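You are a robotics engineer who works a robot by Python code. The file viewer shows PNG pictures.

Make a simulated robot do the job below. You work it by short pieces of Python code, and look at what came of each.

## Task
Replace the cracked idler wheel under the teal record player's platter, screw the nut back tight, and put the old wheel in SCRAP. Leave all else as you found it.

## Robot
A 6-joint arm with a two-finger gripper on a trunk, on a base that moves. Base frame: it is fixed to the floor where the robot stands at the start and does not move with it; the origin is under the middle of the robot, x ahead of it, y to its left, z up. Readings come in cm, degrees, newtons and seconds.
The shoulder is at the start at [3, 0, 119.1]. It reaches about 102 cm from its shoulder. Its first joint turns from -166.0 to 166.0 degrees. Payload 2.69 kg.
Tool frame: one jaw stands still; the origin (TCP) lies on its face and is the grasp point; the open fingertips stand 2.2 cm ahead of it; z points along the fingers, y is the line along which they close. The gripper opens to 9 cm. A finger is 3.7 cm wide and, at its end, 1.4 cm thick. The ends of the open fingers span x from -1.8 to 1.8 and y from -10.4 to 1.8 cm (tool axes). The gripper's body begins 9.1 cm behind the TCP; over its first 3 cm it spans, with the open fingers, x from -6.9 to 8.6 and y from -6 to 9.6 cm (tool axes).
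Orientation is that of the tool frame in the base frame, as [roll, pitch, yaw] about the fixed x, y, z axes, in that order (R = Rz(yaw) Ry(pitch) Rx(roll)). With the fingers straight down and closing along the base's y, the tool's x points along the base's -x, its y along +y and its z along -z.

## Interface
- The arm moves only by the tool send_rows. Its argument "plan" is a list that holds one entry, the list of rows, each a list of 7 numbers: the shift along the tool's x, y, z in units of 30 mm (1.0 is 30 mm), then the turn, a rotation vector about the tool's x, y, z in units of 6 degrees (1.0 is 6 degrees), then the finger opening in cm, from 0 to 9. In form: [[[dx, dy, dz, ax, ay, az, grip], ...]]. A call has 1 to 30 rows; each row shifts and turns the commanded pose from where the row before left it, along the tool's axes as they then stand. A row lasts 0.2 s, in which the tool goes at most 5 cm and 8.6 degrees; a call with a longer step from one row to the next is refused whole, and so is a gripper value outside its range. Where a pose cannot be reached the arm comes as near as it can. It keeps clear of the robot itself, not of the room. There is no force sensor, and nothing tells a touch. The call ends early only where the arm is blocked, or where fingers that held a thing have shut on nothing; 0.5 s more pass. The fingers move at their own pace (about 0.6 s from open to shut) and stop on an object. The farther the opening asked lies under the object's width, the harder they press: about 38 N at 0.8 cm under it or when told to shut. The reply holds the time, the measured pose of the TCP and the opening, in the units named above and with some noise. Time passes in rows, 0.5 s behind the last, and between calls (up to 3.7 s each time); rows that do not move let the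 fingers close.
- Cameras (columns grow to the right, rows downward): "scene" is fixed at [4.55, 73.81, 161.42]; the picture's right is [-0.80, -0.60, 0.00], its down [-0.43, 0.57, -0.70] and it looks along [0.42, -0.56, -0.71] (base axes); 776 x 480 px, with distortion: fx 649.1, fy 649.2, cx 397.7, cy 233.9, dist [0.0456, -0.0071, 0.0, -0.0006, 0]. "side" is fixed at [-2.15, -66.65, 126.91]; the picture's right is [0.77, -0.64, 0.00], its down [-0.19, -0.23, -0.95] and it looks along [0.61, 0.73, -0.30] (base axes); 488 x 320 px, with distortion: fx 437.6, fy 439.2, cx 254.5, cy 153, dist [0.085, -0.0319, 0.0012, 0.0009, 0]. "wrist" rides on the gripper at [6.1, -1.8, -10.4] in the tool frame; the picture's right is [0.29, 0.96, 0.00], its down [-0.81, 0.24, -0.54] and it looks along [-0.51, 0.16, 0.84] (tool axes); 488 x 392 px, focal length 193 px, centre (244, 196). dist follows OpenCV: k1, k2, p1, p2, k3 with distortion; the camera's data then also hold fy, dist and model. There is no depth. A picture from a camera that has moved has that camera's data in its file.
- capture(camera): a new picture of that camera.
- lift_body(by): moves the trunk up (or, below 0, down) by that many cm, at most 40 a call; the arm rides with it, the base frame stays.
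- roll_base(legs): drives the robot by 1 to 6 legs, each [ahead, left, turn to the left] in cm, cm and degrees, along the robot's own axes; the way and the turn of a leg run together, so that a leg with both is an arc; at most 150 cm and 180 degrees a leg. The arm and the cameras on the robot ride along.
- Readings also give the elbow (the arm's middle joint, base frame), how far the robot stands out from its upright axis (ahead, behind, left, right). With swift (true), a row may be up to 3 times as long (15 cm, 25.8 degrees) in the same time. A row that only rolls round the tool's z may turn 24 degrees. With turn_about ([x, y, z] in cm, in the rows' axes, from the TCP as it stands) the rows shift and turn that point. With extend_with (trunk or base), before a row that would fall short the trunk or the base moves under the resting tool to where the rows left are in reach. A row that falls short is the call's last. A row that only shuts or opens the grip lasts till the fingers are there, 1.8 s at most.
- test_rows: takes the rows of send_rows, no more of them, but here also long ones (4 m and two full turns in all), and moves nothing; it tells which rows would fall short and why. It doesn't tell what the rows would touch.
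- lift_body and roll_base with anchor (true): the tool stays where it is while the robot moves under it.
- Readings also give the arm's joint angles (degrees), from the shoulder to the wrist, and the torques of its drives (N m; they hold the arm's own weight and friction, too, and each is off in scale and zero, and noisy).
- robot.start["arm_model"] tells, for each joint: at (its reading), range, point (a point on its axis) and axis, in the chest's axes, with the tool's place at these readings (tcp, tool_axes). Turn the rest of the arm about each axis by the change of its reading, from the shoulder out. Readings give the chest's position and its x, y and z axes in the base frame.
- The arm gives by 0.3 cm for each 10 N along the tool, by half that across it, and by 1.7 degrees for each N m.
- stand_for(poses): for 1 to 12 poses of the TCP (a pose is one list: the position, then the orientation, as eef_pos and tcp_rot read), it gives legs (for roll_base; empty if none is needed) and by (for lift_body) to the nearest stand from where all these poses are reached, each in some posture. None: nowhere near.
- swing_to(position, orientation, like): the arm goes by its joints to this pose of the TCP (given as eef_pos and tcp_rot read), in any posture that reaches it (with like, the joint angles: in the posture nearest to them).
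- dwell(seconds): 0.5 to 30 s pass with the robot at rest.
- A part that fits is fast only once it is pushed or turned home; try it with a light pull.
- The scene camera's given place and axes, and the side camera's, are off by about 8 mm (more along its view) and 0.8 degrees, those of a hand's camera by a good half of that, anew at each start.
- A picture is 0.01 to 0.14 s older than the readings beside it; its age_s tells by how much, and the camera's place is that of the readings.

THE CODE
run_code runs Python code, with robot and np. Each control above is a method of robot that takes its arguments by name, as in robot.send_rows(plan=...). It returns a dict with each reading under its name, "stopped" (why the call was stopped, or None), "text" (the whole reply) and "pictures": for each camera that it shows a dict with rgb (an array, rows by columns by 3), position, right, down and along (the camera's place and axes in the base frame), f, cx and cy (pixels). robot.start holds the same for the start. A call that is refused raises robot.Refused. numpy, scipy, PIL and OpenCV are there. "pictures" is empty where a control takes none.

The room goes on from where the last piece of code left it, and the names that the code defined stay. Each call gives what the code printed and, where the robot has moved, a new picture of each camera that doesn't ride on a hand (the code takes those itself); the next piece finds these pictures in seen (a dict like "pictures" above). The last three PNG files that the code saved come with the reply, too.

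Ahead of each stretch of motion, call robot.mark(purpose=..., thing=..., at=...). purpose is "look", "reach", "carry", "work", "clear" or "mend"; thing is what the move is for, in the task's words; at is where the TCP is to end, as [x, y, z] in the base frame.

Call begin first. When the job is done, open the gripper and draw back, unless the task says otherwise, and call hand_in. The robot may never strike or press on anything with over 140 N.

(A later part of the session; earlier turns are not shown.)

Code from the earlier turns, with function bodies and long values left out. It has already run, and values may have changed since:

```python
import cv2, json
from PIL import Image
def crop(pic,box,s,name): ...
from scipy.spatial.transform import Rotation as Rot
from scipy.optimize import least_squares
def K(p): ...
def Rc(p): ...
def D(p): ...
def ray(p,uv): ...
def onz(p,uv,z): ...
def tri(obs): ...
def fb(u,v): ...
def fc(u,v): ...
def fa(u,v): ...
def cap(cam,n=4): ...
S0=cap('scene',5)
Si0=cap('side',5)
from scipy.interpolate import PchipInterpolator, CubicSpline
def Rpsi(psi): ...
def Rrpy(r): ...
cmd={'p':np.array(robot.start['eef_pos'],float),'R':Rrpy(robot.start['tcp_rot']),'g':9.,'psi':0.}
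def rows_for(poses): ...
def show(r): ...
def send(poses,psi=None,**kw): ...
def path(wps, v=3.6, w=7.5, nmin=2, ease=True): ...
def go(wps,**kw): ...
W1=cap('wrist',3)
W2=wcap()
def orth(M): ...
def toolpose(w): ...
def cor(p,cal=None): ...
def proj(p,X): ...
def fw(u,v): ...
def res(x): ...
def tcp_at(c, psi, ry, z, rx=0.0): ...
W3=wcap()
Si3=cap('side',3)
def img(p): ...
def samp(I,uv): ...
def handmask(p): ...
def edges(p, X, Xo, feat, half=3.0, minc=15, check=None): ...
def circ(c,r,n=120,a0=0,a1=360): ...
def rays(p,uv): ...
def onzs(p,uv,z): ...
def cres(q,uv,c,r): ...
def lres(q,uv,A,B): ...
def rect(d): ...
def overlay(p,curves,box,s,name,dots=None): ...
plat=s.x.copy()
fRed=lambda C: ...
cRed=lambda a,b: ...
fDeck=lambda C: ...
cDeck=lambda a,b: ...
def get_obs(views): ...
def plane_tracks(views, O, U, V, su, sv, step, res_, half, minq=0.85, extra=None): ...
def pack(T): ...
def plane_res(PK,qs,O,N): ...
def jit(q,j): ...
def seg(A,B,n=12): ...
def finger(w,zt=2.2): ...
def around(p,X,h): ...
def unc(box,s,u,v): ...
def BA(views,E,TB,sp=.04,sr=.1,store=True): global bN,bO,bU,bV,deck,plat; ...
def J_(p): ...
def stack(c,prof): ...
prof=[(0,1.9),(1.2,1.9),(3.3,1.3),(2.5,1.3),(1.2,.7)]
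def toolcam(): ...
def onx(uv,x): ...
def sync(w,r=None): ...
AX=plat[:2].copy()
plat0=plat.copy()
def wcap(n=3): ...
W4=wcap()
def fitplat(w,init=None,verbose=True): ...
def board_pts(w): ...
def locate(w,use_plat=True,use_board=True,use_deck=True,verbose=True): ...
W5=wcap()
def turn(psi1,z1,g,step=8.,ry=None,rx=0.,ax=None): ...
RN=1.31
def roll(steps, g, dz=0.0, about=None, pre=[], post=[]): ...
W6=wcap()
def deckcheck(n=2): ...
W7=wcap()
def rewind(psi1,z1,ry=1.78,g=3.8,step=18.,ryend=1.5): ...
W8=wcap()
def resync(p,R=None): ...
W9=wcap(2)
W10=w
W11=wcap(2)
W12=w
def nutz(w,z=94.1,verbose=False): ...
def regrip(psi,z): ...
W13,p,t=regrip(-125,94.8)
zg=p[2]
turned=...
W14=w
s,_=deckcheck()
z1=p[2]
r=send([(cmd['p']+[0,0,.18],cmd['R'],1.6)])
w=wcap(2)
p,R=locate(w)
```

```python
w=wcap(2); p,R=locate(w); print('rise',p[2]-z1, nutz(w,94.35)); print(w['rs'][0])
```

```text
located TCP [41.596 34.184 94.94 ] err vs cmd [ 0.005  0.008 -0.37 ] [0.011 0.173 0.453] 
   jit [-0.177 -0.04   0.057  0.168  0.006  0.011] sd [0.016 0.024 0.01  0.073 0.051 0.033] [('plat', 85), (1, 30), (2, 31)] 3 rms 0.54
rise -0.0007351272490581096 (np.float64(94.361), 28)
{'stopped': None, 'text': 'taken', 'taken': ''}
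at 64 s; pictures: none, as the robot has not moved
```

```python
W15,p,t=regrip(-125,94.92); zg=p[2]
for k,dz in enumerate([.28,.04,.04]):
    r=roll([6]+[8.4]*12+[4],1.6,dz,about=[t[0],-RN,0]); turned+=110.8
    w=wcap(2); p,R=locate(w,verbose=False); print('turned',turned,'rise',p[2]-zg,'asked',cmd['p'][2]-94.92)
    if p[2]-zg>.035*(k+1)+.08 or r['stopped']: break
W16=w; s,_=deckcheck()
overlay(J_(W16),stack(plat,prof),(130,100,330,290),6,'a.png');
crop(s,(310,260,410,360),10,'b.png')
```

```text
t 69.5 pos [42.35, 34.45, 94.86] rot [-179.7, 0.1, 55.6] gap 3.8 stop None
   err [ 0.133 -0.029 -0.14 ] rot err [0.089 0.304 0.6  ] 
   j [-41.1, 38.7, 0.0, 108.5, 0.5, 32.7, 165.2] tq [-0.38, -22.66, 0.3, -6.02, 0.04, 0.12, -0.01]
nut in tool [-0.041 -1.502  0.827]
t 70.2 pos [42.19, 34.65, 94.87] rot [179.9, -0.2, 55.5] gap 2.5 stop None
   err [ 0.131  0.059 -0.05 ] rot err [ 0.107 -0.196  0.5  ] 
   j [-41.5, 38.4, 0.0, 109.1, -0.1, 32.0, 165.9] tq [-0.44, -23.48, 0.77, -6.62, 0.04, -0.08, -0.01]
nut in tool [ 0.019 -1.311  0.868] top (np.float64(94.35), 27) tcp z 94.88911599944569
t 73.4 pos [41.52, 36.57, 94.85] rot [179.8, 0.2, 166.7] gap 2.5 stop None
   err [ 0.183 -0.053 -0.35 ] rot err [ 0.147 -0.242  0.9  ] 
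   j [-43.7, 39.1, 0.0, 107.6, -0.1, 33.1, 57.1] tq [-2.86, -27.18, 0.68, -9.19, 0.53, -0.41, 0.07]
turned 1439.7999999999997 rise 0.0627682079885119 asked 0.2800000000000722
t 76.6 pos [39.86, 35.22, 95.31] rot [179.7, -0.1, -82.7] gap 2.5 stop None
   err [ 0.167 -0.006  0.07 ] rot err [-0.136  0.286  0.7  ] 
   j [-43.6, 37.1, 0.0, 111.1, 0.1, 31.9, -53.6] tq [-1.54, -22.68, 0.69, -6.8, 0.16, 0.05, 0.02]
turned 1550.5999999999997 rise 0.3852388917585188 asked 0.32000000000010687
player moved by [-0.006  0.028  0.053]
at 77 s; pictures: scene, side, a.png, b.png
```

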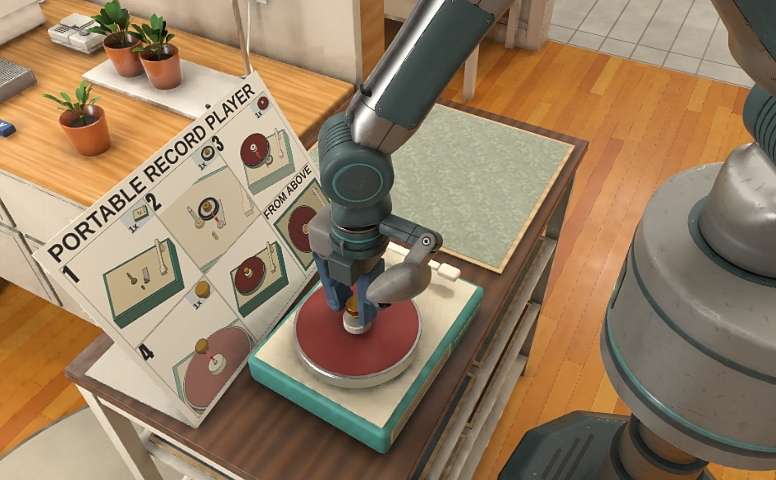

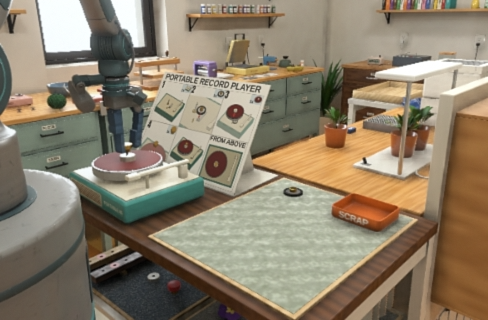

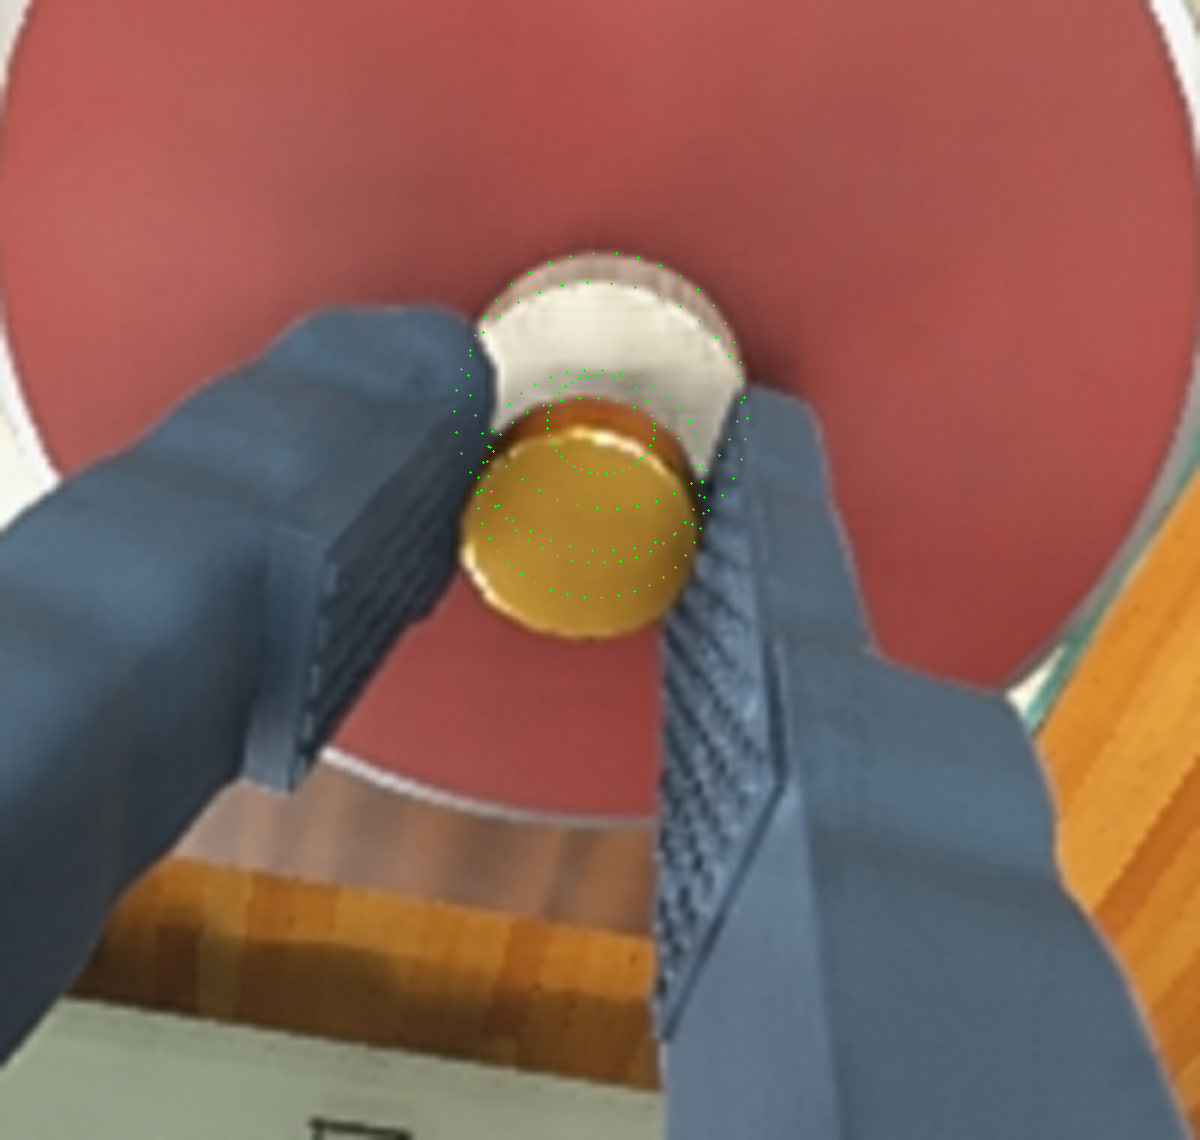

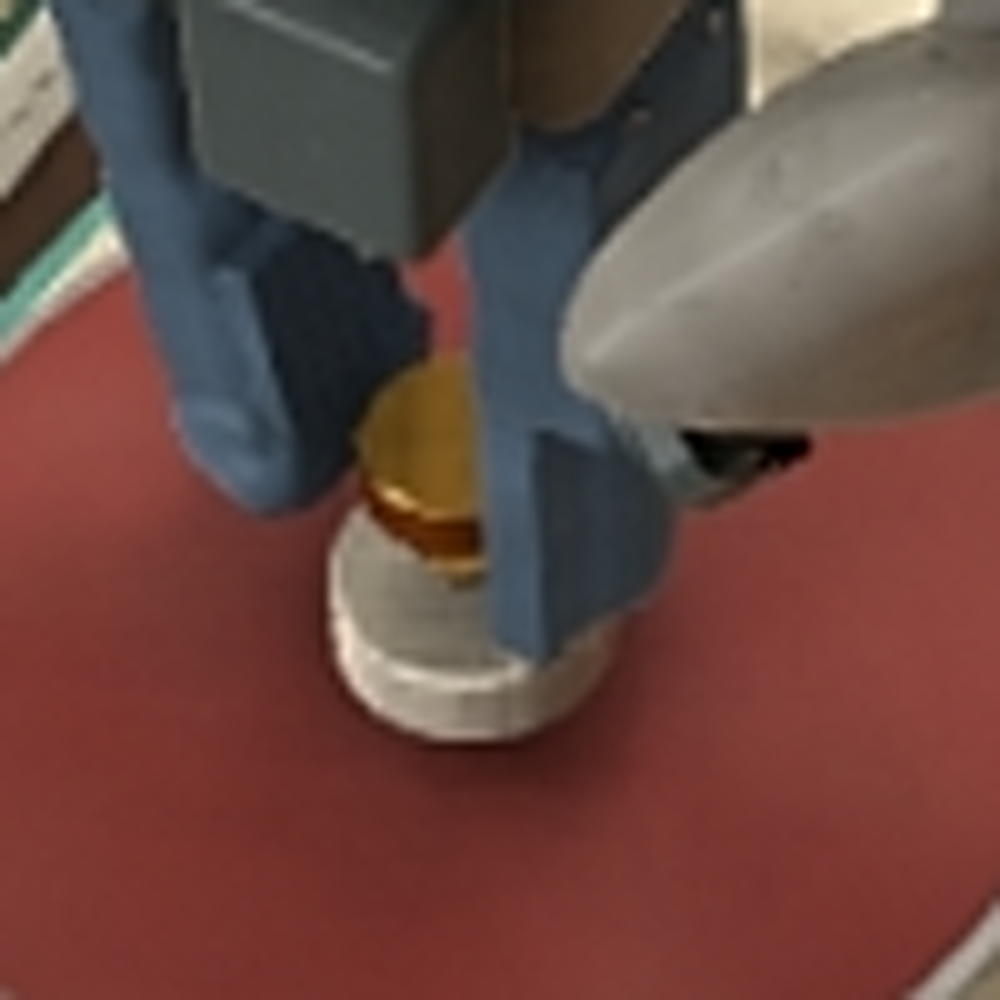

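```python
resync(p,R); s0=cmd['psi']; NUT=np.array([41.5,4.5])
robot.mark(purpose='carry',thing='nut',at=[float(x) for x in tcp_at(NUT,58,RN,85.)])
def go2(pre,wps,post=[],**kw):
    # pre/post: single rows (pos,psi,grip) before and behind a smooth path
    keep=dict(cmd); A=[(np.array(p,float),Rpsi(s),g) for p,s,g in pre]
    if pre: cmd['p'],cmd['psi'],cmd['g']=np.array(pre[-1][0],float),pre[-1][1],pre[-1][2]
    B,psi=path(wps,**kw); cmd.update(keep)
    poses=A+B+[(np.array(p,float),Rpsi(s),g) for p,s,g in post]
    if post: psi=post[-1][1]
    while len(poses)>30:
        r=send(poses[:24]); poses=poses[24:]
        if r['stopped']: return r
    tt=robot.test_rows(plan=[rows_for(poses)])['text']
    assert 'every row is in reach' in tt,tt
    return send(poses,psi)
r=go2([(tcp_at(AX,s0,RN,z),s0,1.6) for z in (95.6,96.2,97.2)],
      [(tcp_at(AX,s0,RN,99),s0,1.6),(tcp_at((41.1,29),90,RN,100.5),90,1.6),(tcp_at((41.4,12),66,RN,98),66,1.6),(tcp_at(NUT,58,RN,91.5),58,1.6),(tcp_at(NUT,58,RN,87),58,1.6)])
W17=wcap(); S17=cap('scene',3);S17['cam']='scene';Si17=cap('side',4);Si17['cam']='side'
crop(W17,(0,0,488,392),2.5,'a.png')
Image.fromarray(np.vstack([np.hstack([overlay(s,[],around(s,X,25),12,None) for s in (S17,Si17)]) for X in ([*NUT,85],[*AX,92])])).save('b.png')
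```

```text
t 80.2 pos [40.39, 4.99, 87.02] rot [179.7, 0.0, -121.8] gap 2.5 stop None
   err [ 0.001 -0.204  0.02 ] rot err [0.159 0.255 0.2  ] 
   j [-7.4, 39.9, 0.0, 133.1, 1.8, 7.1, -52.7] tq [0.1, -19.99, 0.57, -2.42, 0.1, 0.01, 0.02]
at 80 s; pictures: scene, side, a.png, b.png
```

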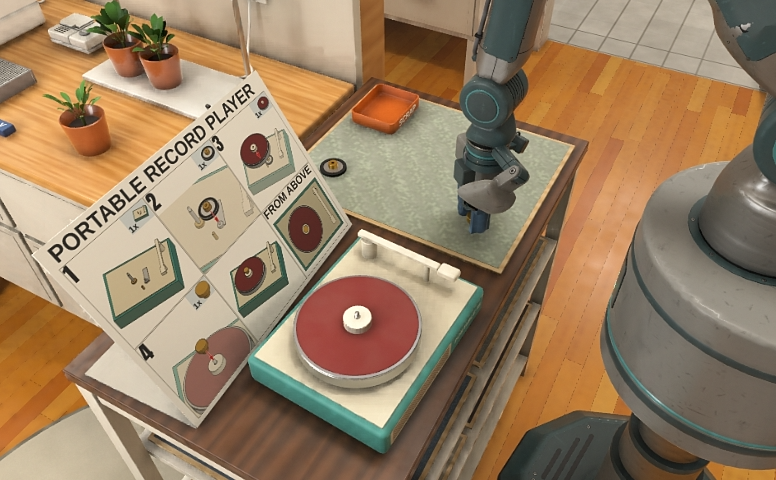

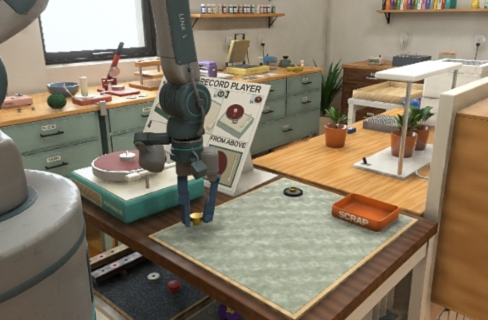

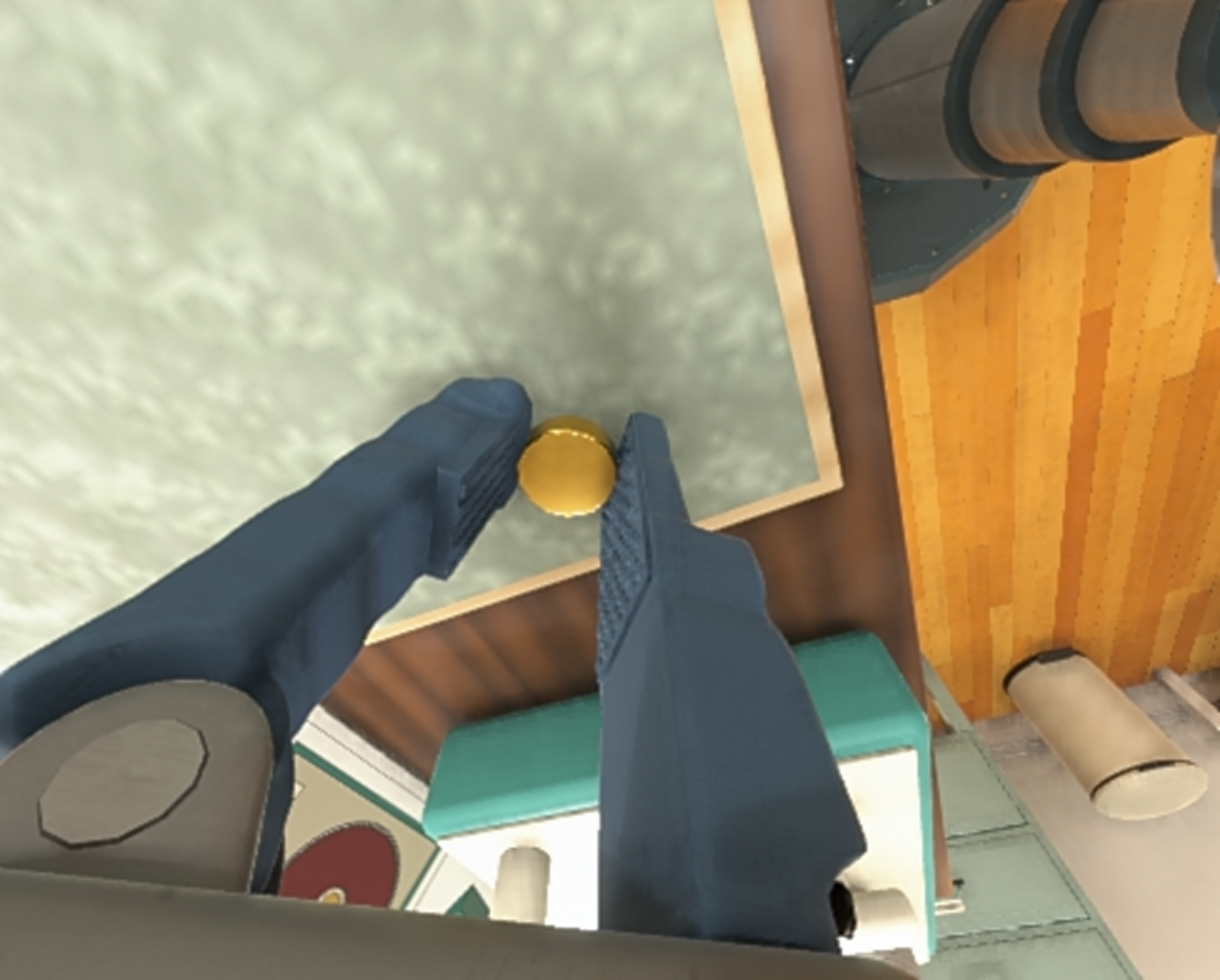

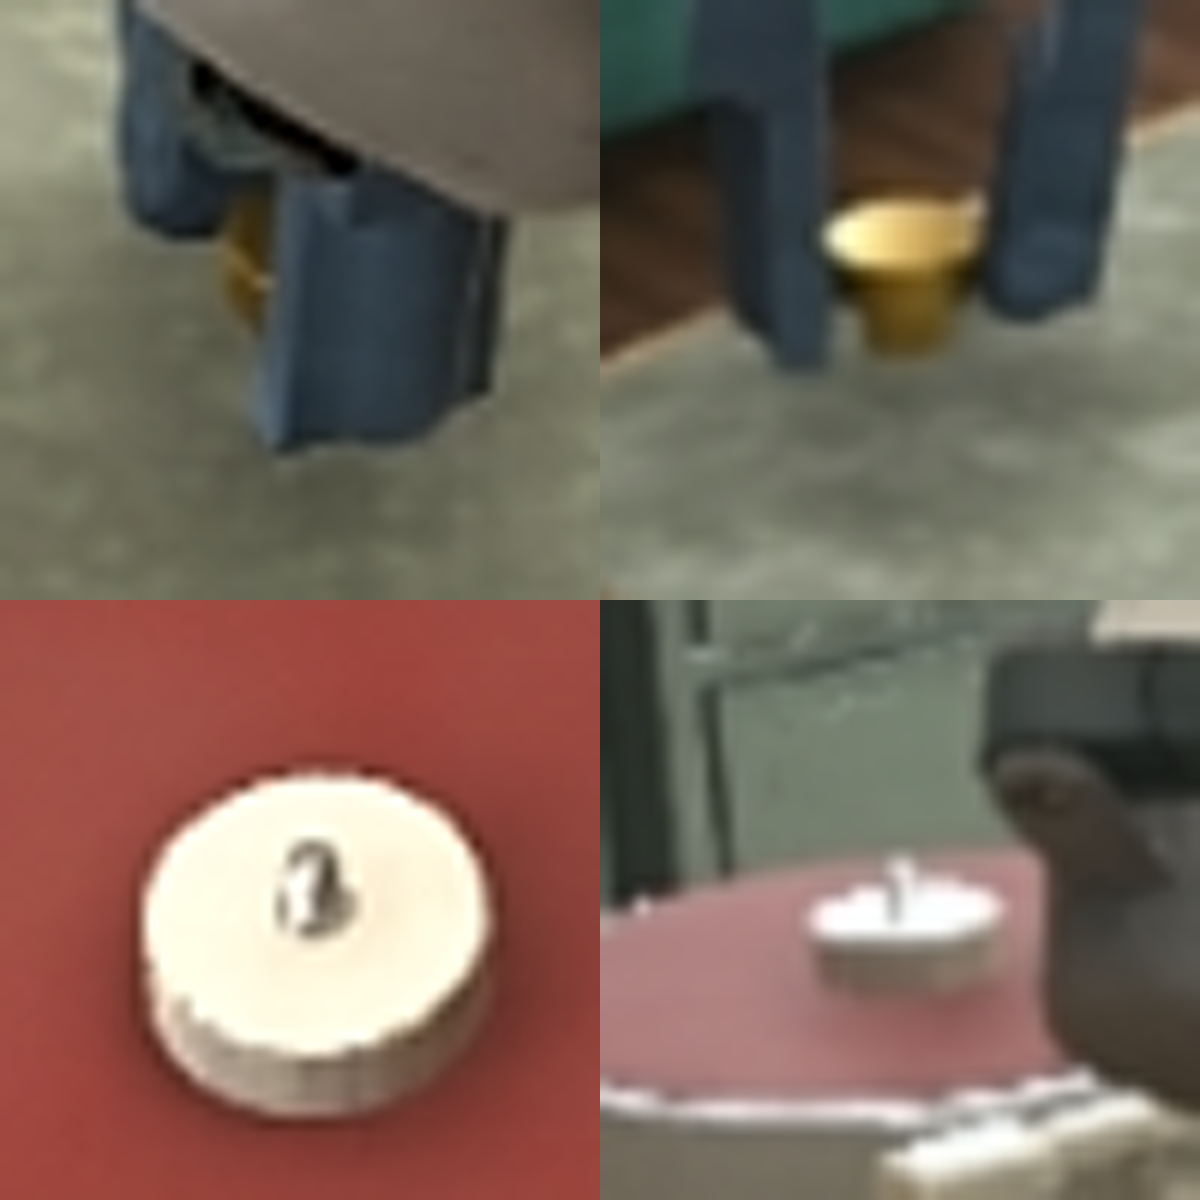

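```python
W17['n']='W17'
mat=np.array([58.1,-5.5,82.45,8.1,46.2,37.5])
fMat=lambda C:C[:,1]
cMat=lambda a,b:a[0]>a[2]+15 and b[0]>b[1]+10 and b[1]<140
def mat_edges(v,h):
    Q=rect(mat); Es=[]
    for i in range(4):
        t=np.linspace(.01,.99,70)[:,None]; Y=Q[i]*(1-t)+Q[(i+1)%4]*t
        e=edges(v,Y,Y+.01*(Y-mat[:3]),fMat,h,30,cMat)
        if len(e)>4: Es.append((i,e))
    return Es
print([onz(cor(S0),uv,82.45) for uv in [(501,273),(574.8,145.3)]],onz(cor(W17),fw(843,488),82.45),onz(cor(Si0),fc(1430,438),82.45),onz(cor(Si0),fc(893,270),82.45))
print(tri([(cor(S0),(501,273)),(cor(W17),fw(843,488)),(cor(Si0),fc(354,505)),(cor(J_(W1)),fw(358,515)),(cor(J_(W2)),fw(400,556))]))
VV=[S0,Si0,J_(W1),J_(W2),W17]
for h in (6,3,2):
    ES=[(cor(v),k,e) for v in VV for k,e in mat_edges(v,h)]
    def f(x):
        Q=rect(x); return np.concatenate([lres(q,e,Q[k],Q[(k+1)%4]) for q,k,e in ES])
    s=least_squares(f,mat,loss='cauchy',f_scale=.4); mat=s.x; print(mat,np.median(np.abs(s.fun)))
print([(q['n'],k,len(e),round(float(np.median(lres(q,e,rect(mat)[k],rect(mat)[(k+1)%4]))),2)) for q,k,e in ES])
TM=plane_tracks([S0,Si0,J_(W1),J_(W2),J_(W3),W17],np.array([0,0,mat[2]]),np.array([1.,0,0]),np.array([0,1.,0]),(40,76),(-20,8),2.5,.1,22,.7)
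Z=[(tri([(cor(p),uv) for p,uv in t]),[p['n'] for p,_ in t]) for t in TM]
d={}
for (X,e),n in Z: d.setdefault(tuple(sorted(n)),[]).append([X[2],max(e)])
for k,v in d.items(): print(k,len(v),np.median(v,0))
p,R=toolpose(W17); nc=p+R@[0.02,-RN,.54]
cv=[finger(W17),circ(nc,1.3,30),circ(nc-[0,0,.7],1.3,30),circ(nc-[0,0,2.0],.7,20)]
overlay(Si17,cv,around(Si17,[*NUT,85],20),25,'a.png');
```

```text
[array([32.998,  9.439, 82.45 ]), array([ 38.43 , -27.826,  82.45 ])] [33.07   9.717 82.45 ] [ 82.966 -20.976  82.45 ] [77.551 16.571 82.45 ]
(array([33.039,  9.61 , 82.555]), [0.11, 0.08, 0.06, 0.13, 0.13])
[57.785 -5.781 82.602  8.189 44.797 37.799] 0.21562596365381043
[57.793 -5.783 82.602  8.182 44.799 37.8  ] 0.21891994665105713
[57.785 -5.781 82.604  8.203 44.804 37.803] 0.20476523700200466
[('S0', 0, 54, 0.18), ('S0', 1, 49, 0.22), ('S0', 2, 45, 0.11), ('S0', 3, 70, 0.3), ('Si0', 0, 68, -0.03), ('Si0', 1, 46, -0.43), ('Si0', 2, 70, -0.18), ('Si0', 3, 68, -0.31), ('W1', 0, 25, -0.31), ('W1', 1, 35, -0.11), ('W1', 2, 45, -0.11), ('W1', 3, 8, 0.18), ('W2', 0, 9, -0.09), ('W2', 2, 27, 0.07), ('W2', 3, 70, -0.13), ('W17', 2, 23, 1.47)]
('S0', 'Si0') 13 [82.753  0.03 ]
('S0', 'W2') 7 [82.868  0.02 ]
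('S0', 'Si0', 'W2') 1 [82.785  0.05 ]
('S0', 'W1', 'W2') 24 [82.83  0.02]
('S0', 'Si0', 'W1', 'W17', 'W2') 5 [82.768  0.2  ]
('S0', 'Si0', 'W1', 'W2') 6 [82.78  0.04]
('S0', 'Si0', 'W1', 'W17') 2 [82.793  0.18 ]
('S0', 'Si0', 'W1') 2 [82.785  0.04 ]
('S0', 'W1') 1 [82.652  0.02 ]
('S0', 'Si0', 'W1', 'W3') 1 [82.796  0.04 ]
('S0', 'W1', 'W3') 10 [82.719  0.03 ]
('S0', 'Si0', 'W3') 11 [82.782  0.03 ]
('S0', 'W3') 50 [82.84  0.01]
('S0', 'Si0', 'W1', 'W17', 'W3') 1 [82.785  0.18 ]
('S0', 'W1', 'W17', 'W3') 1 [82.68  0.15]
at 80 s; pictures: a.png
```

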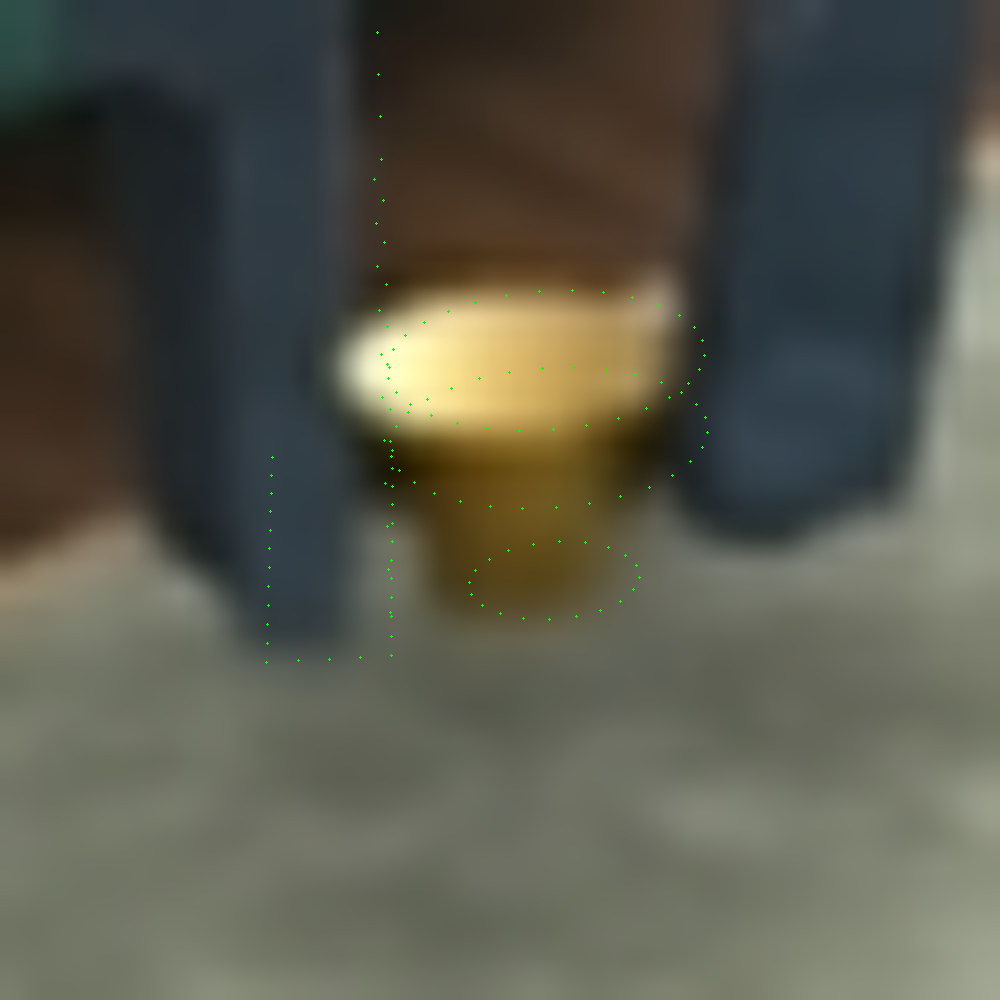

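```python
ZM=82.79
def mat_pts(w,refs=None):
    c=toolpose(w)[0]
    T=plane_tracks([w]+(refs or [S0,J_(W1),J_(W2),J_(W3)]),np.array([0,0,ZM]),np.array([1.,0,0]),np.array([0,1.,0]),(38,78),(-22,12),2.,.1,22,.7); X=[];U=[]
    for t in T:
        me=[uv for p,uv in t if p is w]
        if not me: continue
        X.append(np.mean([onz(cor(p),uv,ZM) for p,uv in t if p is not w],0));U.append(me[0])
    return np.array(X).reshape(-1,3),np.array(U).reshape(-1,2)
def locate_mat(w,refs=None):
    w.pop('jit',None); X,U=mat_pts(w,refs)
    s=least_squares(lambda j:np.r_[j/([.2]*3+[.12]*3),((proj(cor(jit(w,j)),X)-U)/.5).ravel()],np.zeros(6),loss='soft_l1'); w['jit']=s.x
    p,R=toolpose(J_(w)); print('located TCP',p,'err',p-w['cmd']['p'],'jit',s.x,len(X),'rms',round(float(np.std(s.fun)),2)); return p,R
p,R=locate_mat(W17); resync(p,R); s0=cmd['psi']
NUT=np.array([42.5,4.5])
r=send([(tcp_at(c,s0,RN,z),Rpsi(s0),1.6) for c,z in [((42,4.5),86.4),((42.4,4.5),85.85),(NUT,85.5),(NUT,85.32),(NUT,85.24)]])
W18=wcap(); W18['n']='W18'; p,R=locate_mat(W18)
Si18=cap('side',3);Si18['cam']='side'
def rectify_tool(pic,w,x,yr=(-7,3),zr=(-4,4),s=80):
    p,R=toolpose(J_(w)); Y,Z=np.meshgrid(np.arange(*yr,1/s),np.arange(*zr,1/s)); X=p+np.stack([0*Y+x,Y,Z],-1)@R.T
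    uv=proj(cor(J_(pic)),X.reshape(-1,3)).reshape(*Y.shape,2).astype(np.float32)
    im=cv2.remap(pic['rgb'],uv[...,0],uv[...,1],cv2.INTER_CUBIC); im=(255*(im/255.)**.7).astype(np.uint8)
    for y in range(int(yr[0]),int(yr[1])):
        for z in range(int(zr[0]),int(zr[1])): cv2.circle(im,(int((y-yr[0])*s),int((z-zr[0])*s)),4 if y==0 and z==0 else 2,(255,0,0) if y==0 or z==0 else (0,255,0),-1)
    return im
Image.fromarray(np.vstack([np.hstack([rectify_tool(W17,W17,1.85),rectify_tool(Si17,W17,1.85)]),np.hstack([rectify_tool(W3,W3,1.85),rectify_tool(Si3,W3,-1.85)])])).save('a.png')
overlay(Si18,[],around(Si18,[*NUT,84],20),20,'b.png');
```

```text
located TCP [40.408  5.175 87.055] err [ 0.019 -0.019  0.055] jit [-0.195  0.2   -0.019 -0.002  0.015 -0.059] 15 rms 0.43
t 81.3 pos [41.25, 5.1, 85.2] rot [179.7, 0.0, -121.8] gap 2.5 stop None
   err [-0.138 -0.092 -0.04 ] rot err [0.158 0.255 0.084] 
   j [-7.4, 43.1, 0.0, 130.8, 1.9, 6.2, -52.6] tq [-0.67, -18.99, 0.56, -3.05, 0.16, -0.29, -0.03]
located TCP [41.284  5.314 85.281] err [-0.104  0.122  0.041] jit [-0.137  0.216  0.028  0.013 -0.002 -0.052] 9 rms 0.52
at 81 s; pictures: scene, side, a.png, b.png
```

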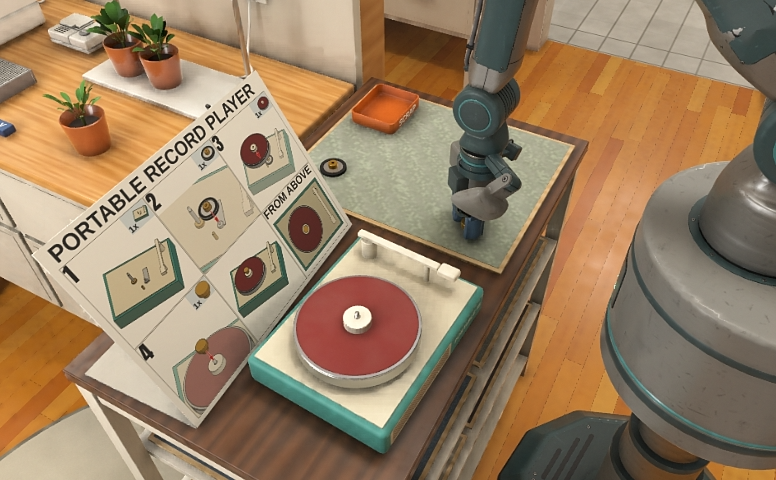

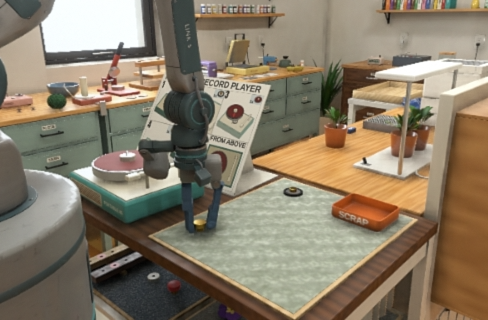

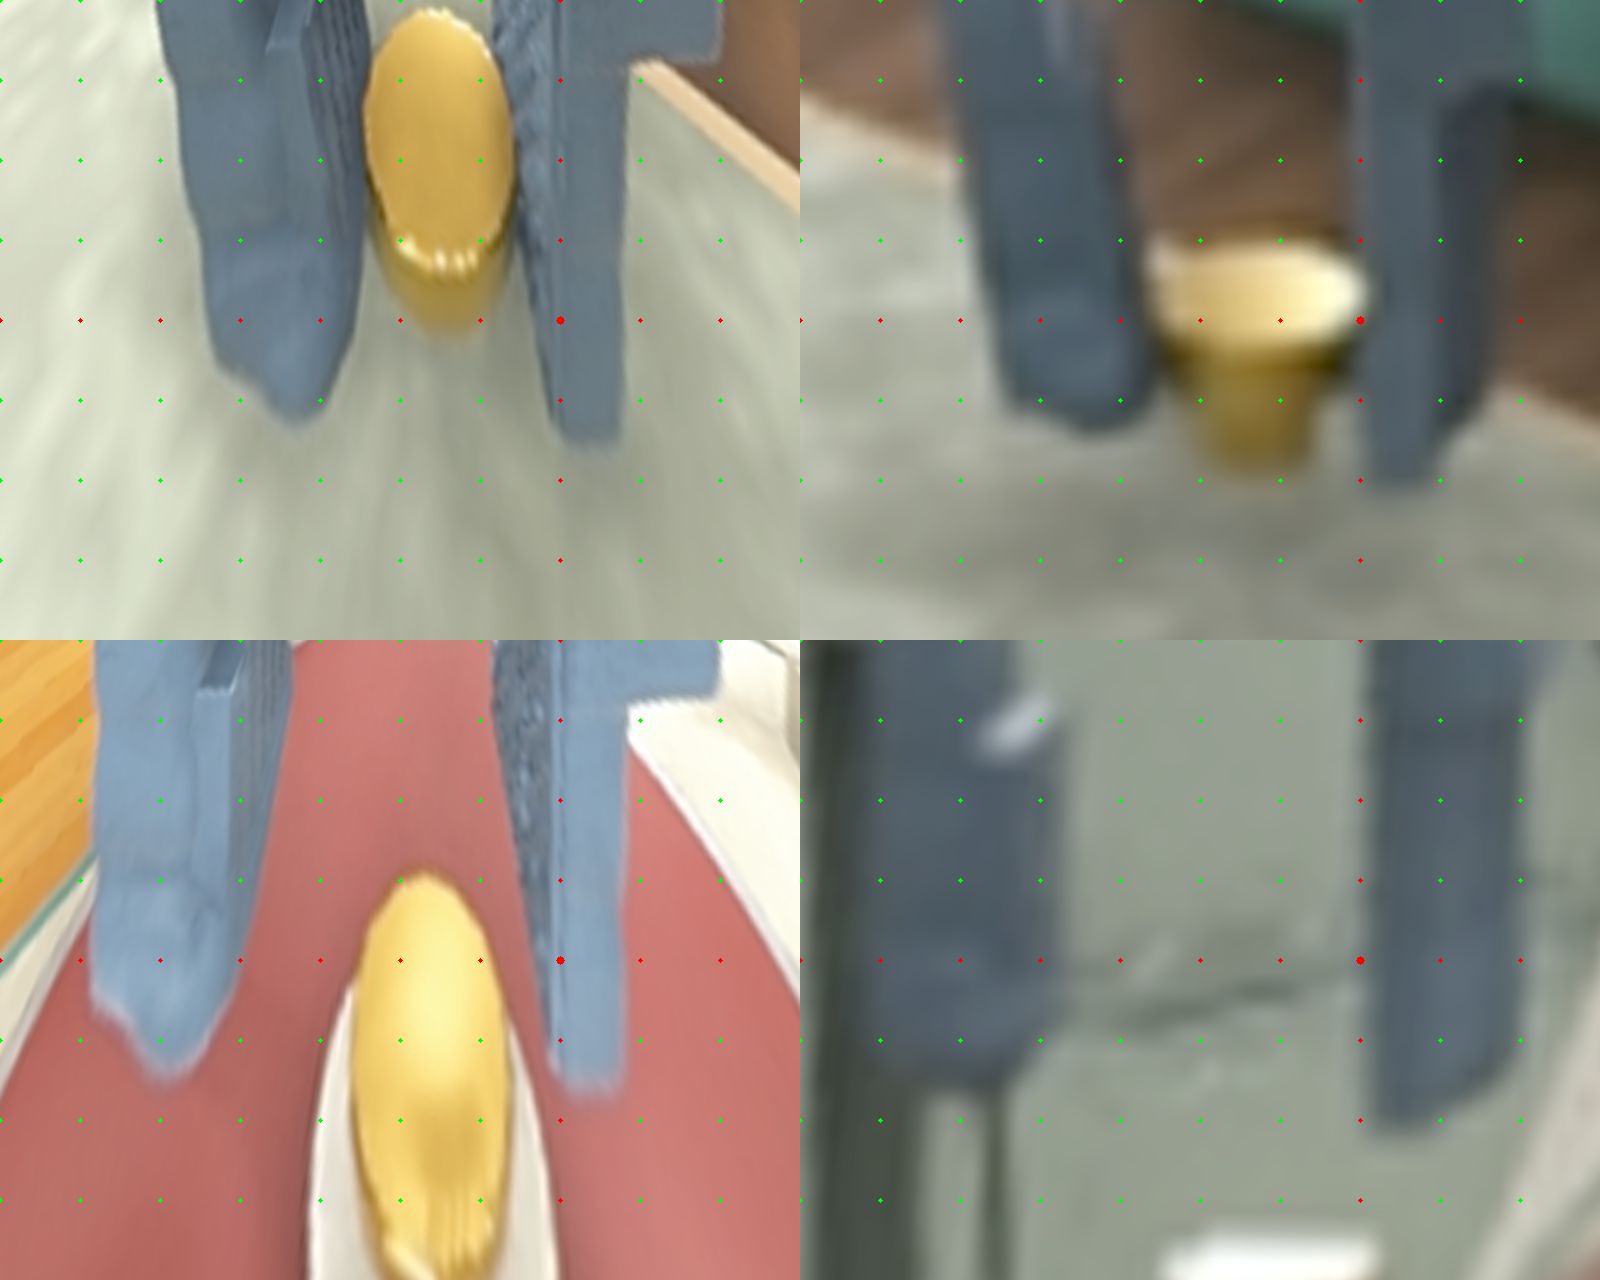

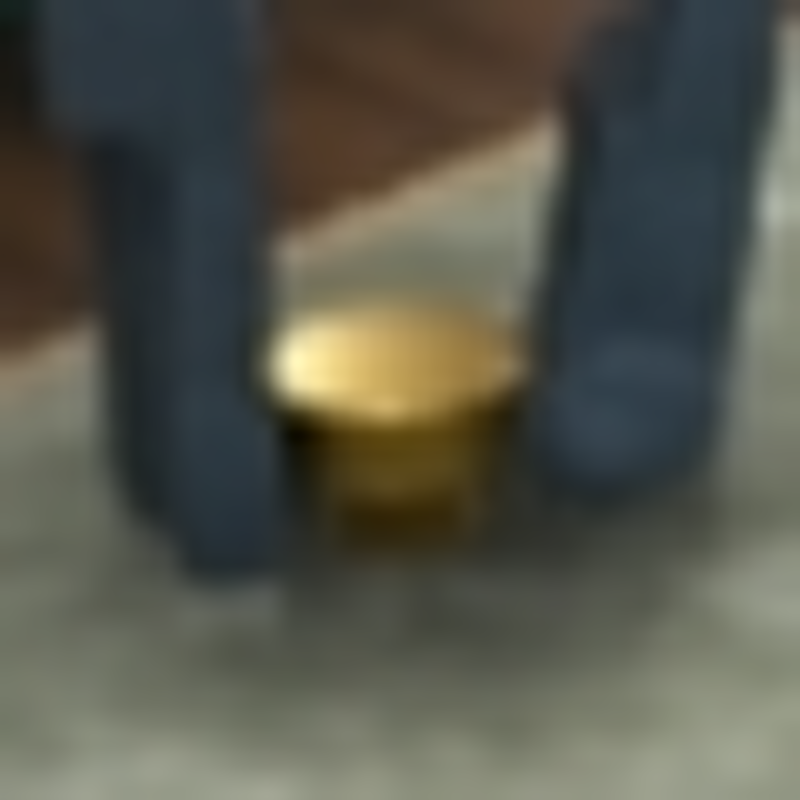

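```python
cmd['th']=0.
def RR(psi,th=0.): return Rpsi(psi)@Rot.from_euler('x',-th,degrees=True).as_matrix()
def st(): return np.array([*cmd['p'],cmd['psi'],cmd['th'],cmd['g']])
def at(c,psi,ry,z,g,th=0.,tz=0.,rx=0.):
    # state in which the point (0,0,tz) of the fixed jaw lies at height z, ry from the upright axis c
    p=tcp_at(c,psi,ry,z,rx)-RR(psi,th)@[0,0,tz]; return np.array([*p,psi,th,g])
def curve(start,wps,v=3.8,w=7.8,slow_in=True,slow_out=True):
    pts=np.array([start]+list(wps),float)
    cost=lambda X:np.maximum(np.linalg.norm(np.diff(X[:,:3],axis=0),axis=1)/v,np.linalg.norm(np.diff(X[:,3:5],axis=0),axis=1)/w)
    t=np.r_[0,np.cumsum(np.maximum(cost(pts),1e-3))]; f=PchipInterpolator(t,pts); tt=np.linspace(0,t[-1],1000)
    c=np.r_[0,np.cumsum(cost(f(tt))+1e-9)]; n=max(3,int(np.ceil(c[-1]+.6*slow_in+.9*slow_out))); wt=np.ones(n)
    if slow_in: wt[0]*=.5; wt[1]*=.9
    if slow_out: wt[-1]*=.35; wt[-2]*=.75
    Y=f(np.interp(np.cumsum(wt)/wt.sum()*c[-1],c,tt)); Y[-1]=pts[-1]; return list(Y)
def run(states,**kw):
    states=list(states)
    while states:
        n=len(states) if len(states)<=30 else min(30,(len(states)+1)//2); part,states=states[:n],states[n:]
        poses=[(np.array(y[:3]),RR(y[3],y[4]),float(np.clip(y[5],0,9))) for y in part]
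        tt=robot.test_rows(plan=[rows_for(poses)])['text']; assert 'every row is in reach' in tt,tt
        cmd['th']=part[-1][4]; r=send(poses,part[-1][3],**kw)
        if r['stopped']: break
    return r
def resync(p,R=None): cmd['p']=p.copy()
def up(s,dz,g=None):
    s=np.array(s,float); s[2]+=dz
    if g is not None: s[5]=g
    return s
resync(p); NUT=(p+R@[0.02,-RN,.9])[:2]; print('nut at',NUT); zN=p[2]; s0=cmd['psi']
robot.mark(purpose='clear',thing='nut',at=[float(x) for x in at(NUT,s0,1.75,zN+1.5,4)[:3]])
r=run([at(NUT,s0,RN,zN,3.1),at(NUT,s0,1.5,zN+.03,3.7),at(NUT,s0,1.75,zN+.3,4.0)])
RH=1.92; TH=7.5; PS=92.; zH=plat0[2]+1.2
robot.mark(purpose='reach',thing='platter',at=[float(x) for x in at(AX,PS,RH,zH,4,TH,1.09)[:3]])
r=run(curve(st(),[at(NUT,s0,1.75,89,4.2),at((42.3,6),s0+2,1.75,95,4.4,1),at((41.8,14),70,2,99.5,4.6,3),at((41.1,30),88,2.2,99.5,4.7,7),at(AX,PS,RH+.35,zH+5,4.7,TH,1.09),at(AX,PS,RH+.35,zH+2.0,4.7,TH,1.09)]))
W19=wcap(); p,R=locate(W19); print('hub top in tool',R.T@(np.r_[AX,zH]-p))
overlay(J_(W19),stack(plat,[(0,1.92),(1.2,1.92),(1.2,.4),(2.2,.25)]),(0,0,488,392),2.5,'a.png');
overlay(J_(W19),stack(plat,[(0,1.92),(1.2,1.92),(1.2,.4),(2.2,.25)]),around(J_(W19),[*AX,zH],35),14,'b.png');
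```

```text
nut at [42.38   4.607]
t 83.3 pos [41.05, 5.45, 85.4] rot [179.8, 0.3, -121.9] gap 4.0 stop None
   err [ 0.156 -0.081 -0.181] rot err [ 0.36   0.011 -0.016] 
   j [-7.9, 42.7, 0.0, 131.5, 3.7, 5.6, -53.9] tq [-0.26, -19.91, 0.5, -2.12, 0.0, -0.02, -0.01]
t 86.9 pos [39.29, 35.08, 94.77] rot [172.7, 0.1, -88.1] gap 4.66 stop None
   err [ 0.447 -0.199 -0.133] rot err [ 0.107 -0.196 -0.1  ] 
   j [-41.9, 39.3, 0.0, 107.9, 7.6, 38.4, -56.2] tq [0.21, -23.25, 0.24, -6.66, 0.15, 0.32, -0.06]
located TCP [39.063 35.19  94.78 ] err vs cmd [ 0.22  -0.089 -0.123] [ 0.172 -0.141 -0.157] 
   jit [-0.323  0.004 -0.033  0.116  0.069 -0.012] sd [0.02  0.021 0.011 0.072 0.056 0.045] [('plat', 86), (1, 17), (3, 19)] 3 rms 0.43
hub top in tool [-0.093 -2.273  2.689]
at 87 s; pictures: scene, side, a.png, b.png
```

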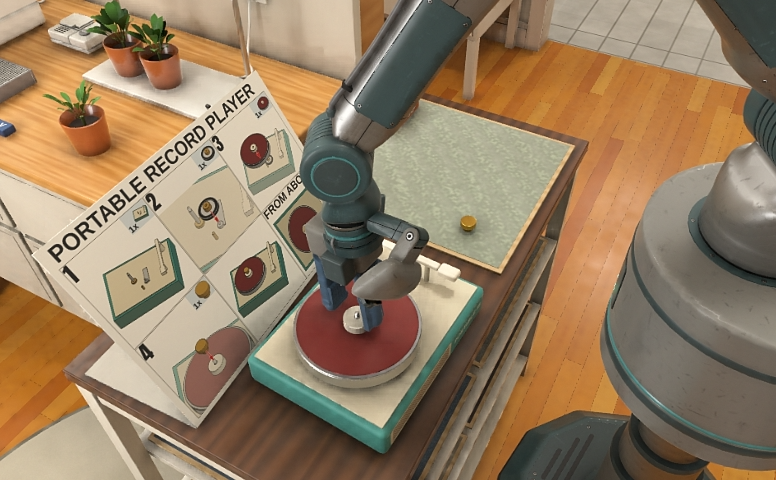

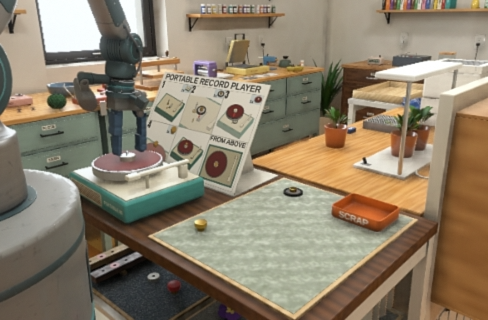

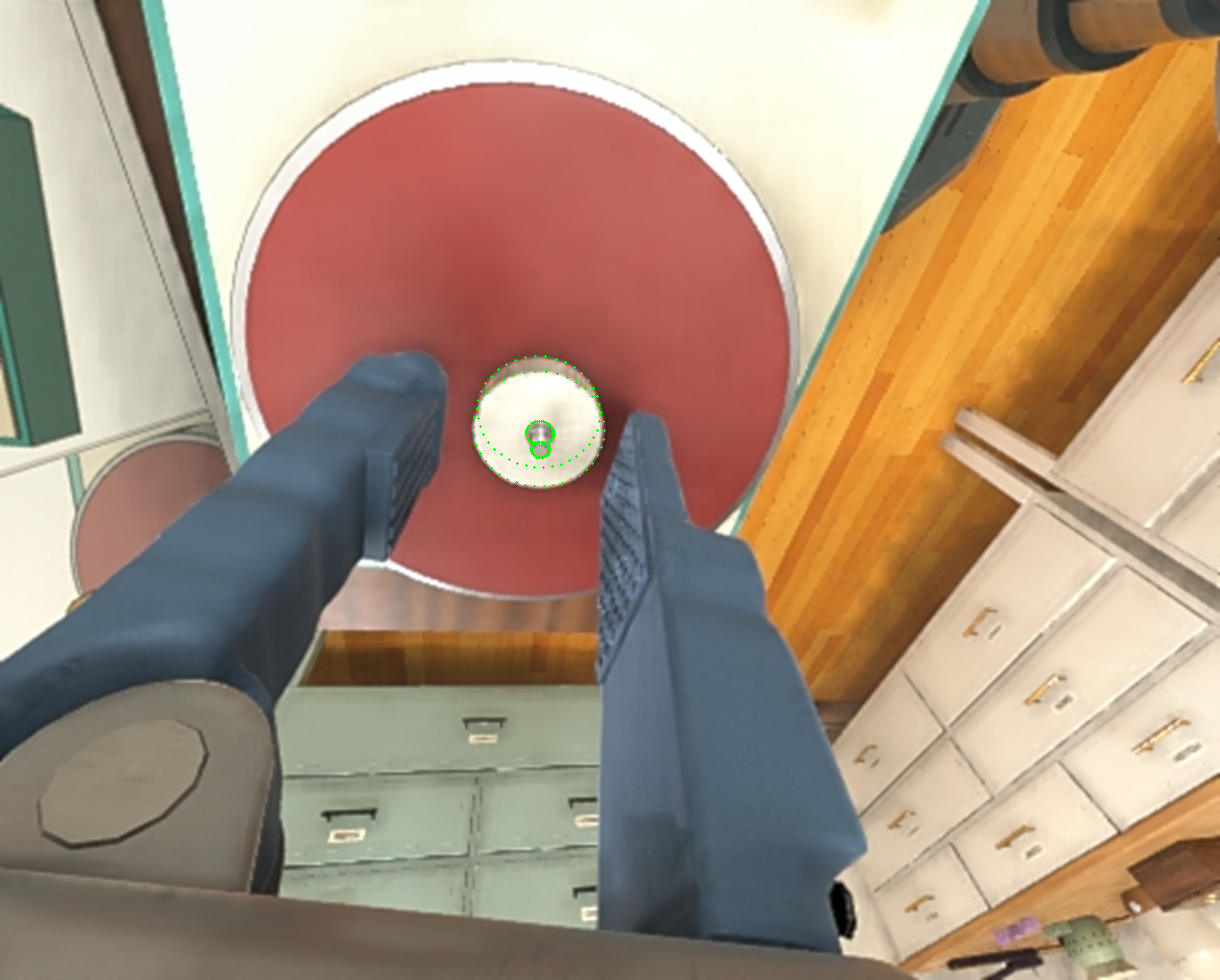

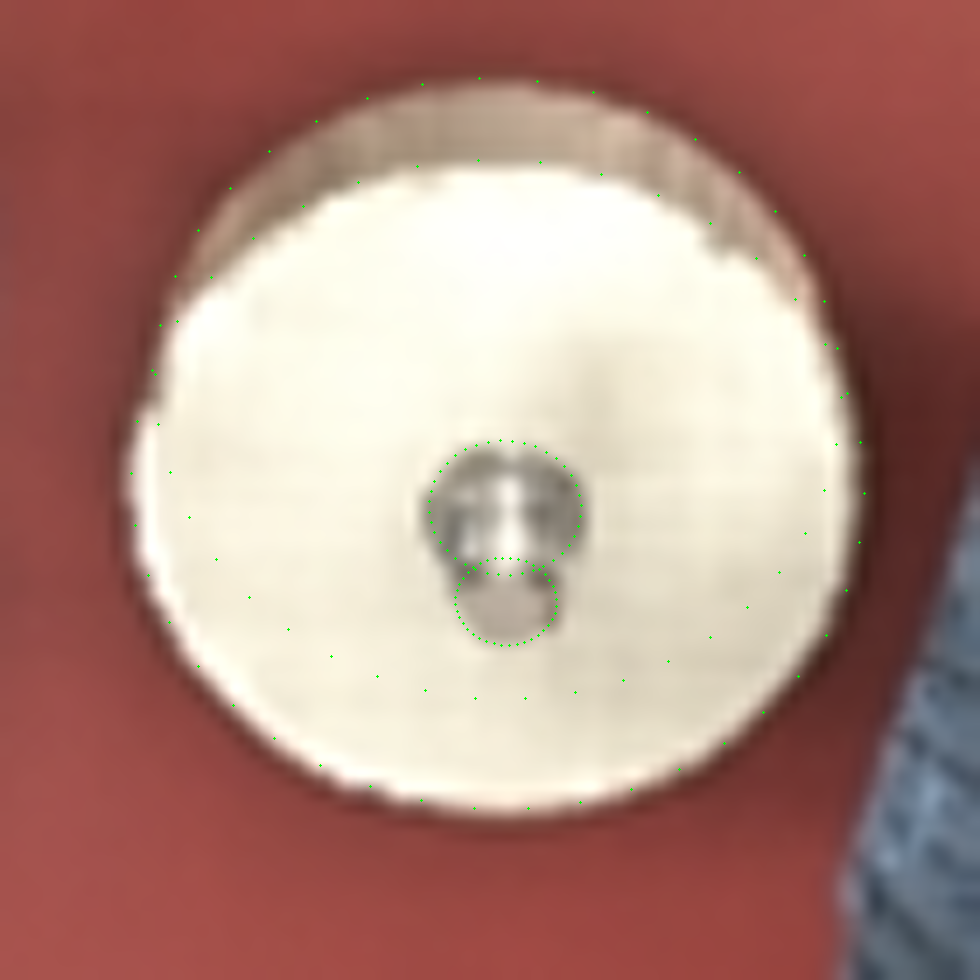

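```python
resync(p); RH=1.9
r=run([at(AX,PS,RH+.3,zH+1.3,4.6,TH,1.09),at(AX,PS,RH+.28,zH+.65,4.5,TH,1.09),at(AX,PS,RH+.18,zH+.25,4.3,TH,1.09),at(AX,PS,RH+.1,zH+.1,4.3,TH,1.09)])
W20=wcap(); p,R=locate(W20); print('hub top in tool',R.T@(np.r_[AX,zH]-p),'tip above platter',(p+R@[0,0,2.2])[2]-plat[2],'moving tip',(p+R@[0,-5.05,.8])[2]-.72-plat[2])
overlay(J_(W20),stack(plat,[(0,1.9),(1.2,1.9)]),(130,100,330,290),6,'a.png');
s=cap('side',3);s['cam']='side'; s2=cap('scene',2);s2['cam']='scene'
Image.fromarray(np.hstack([overlay(s,[],around(s,[*AX,92],25),14,None),overlay(s2,[],around(s2,[*AX,92],35),10,None)])).save('b.png')
```

```text
t 87.9 pos [39.15, 35.24, 93.09] rot [172.7, 0.1, -88.1] gap 4.24 stop None
   err [ 0.037 -0.049  0.087] rot err [ 0.107 -0.196 -0.1  ] 
   j [-42.0, 41.2, 0.0, 107.8, 7.9, 36.7, -56.5] tq [0.55, -21.0, 0.07, -5.6, -0.02, 0.22, 0.0]
located TCP [39.013 35.272 93.161] err vs cmd [-0.1   -0.016  0.159] [-0.013 -0.085 -0.065] 
   jit [-0.254  0.094  0.015  0.049  0.118  0.02 ] sd [0.019 0.016 0.008 0.062 0.055 0.045] [('plat', 85), (1, 19), (3, 17)] 2 rms 0.7
hub top in tool [-0.015 -2.114  1.075] tip above platter 0.3575867430926536 moving tip 0.37406408208551056
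at 88 s; pictures: scene, side, a.png, b.png
```

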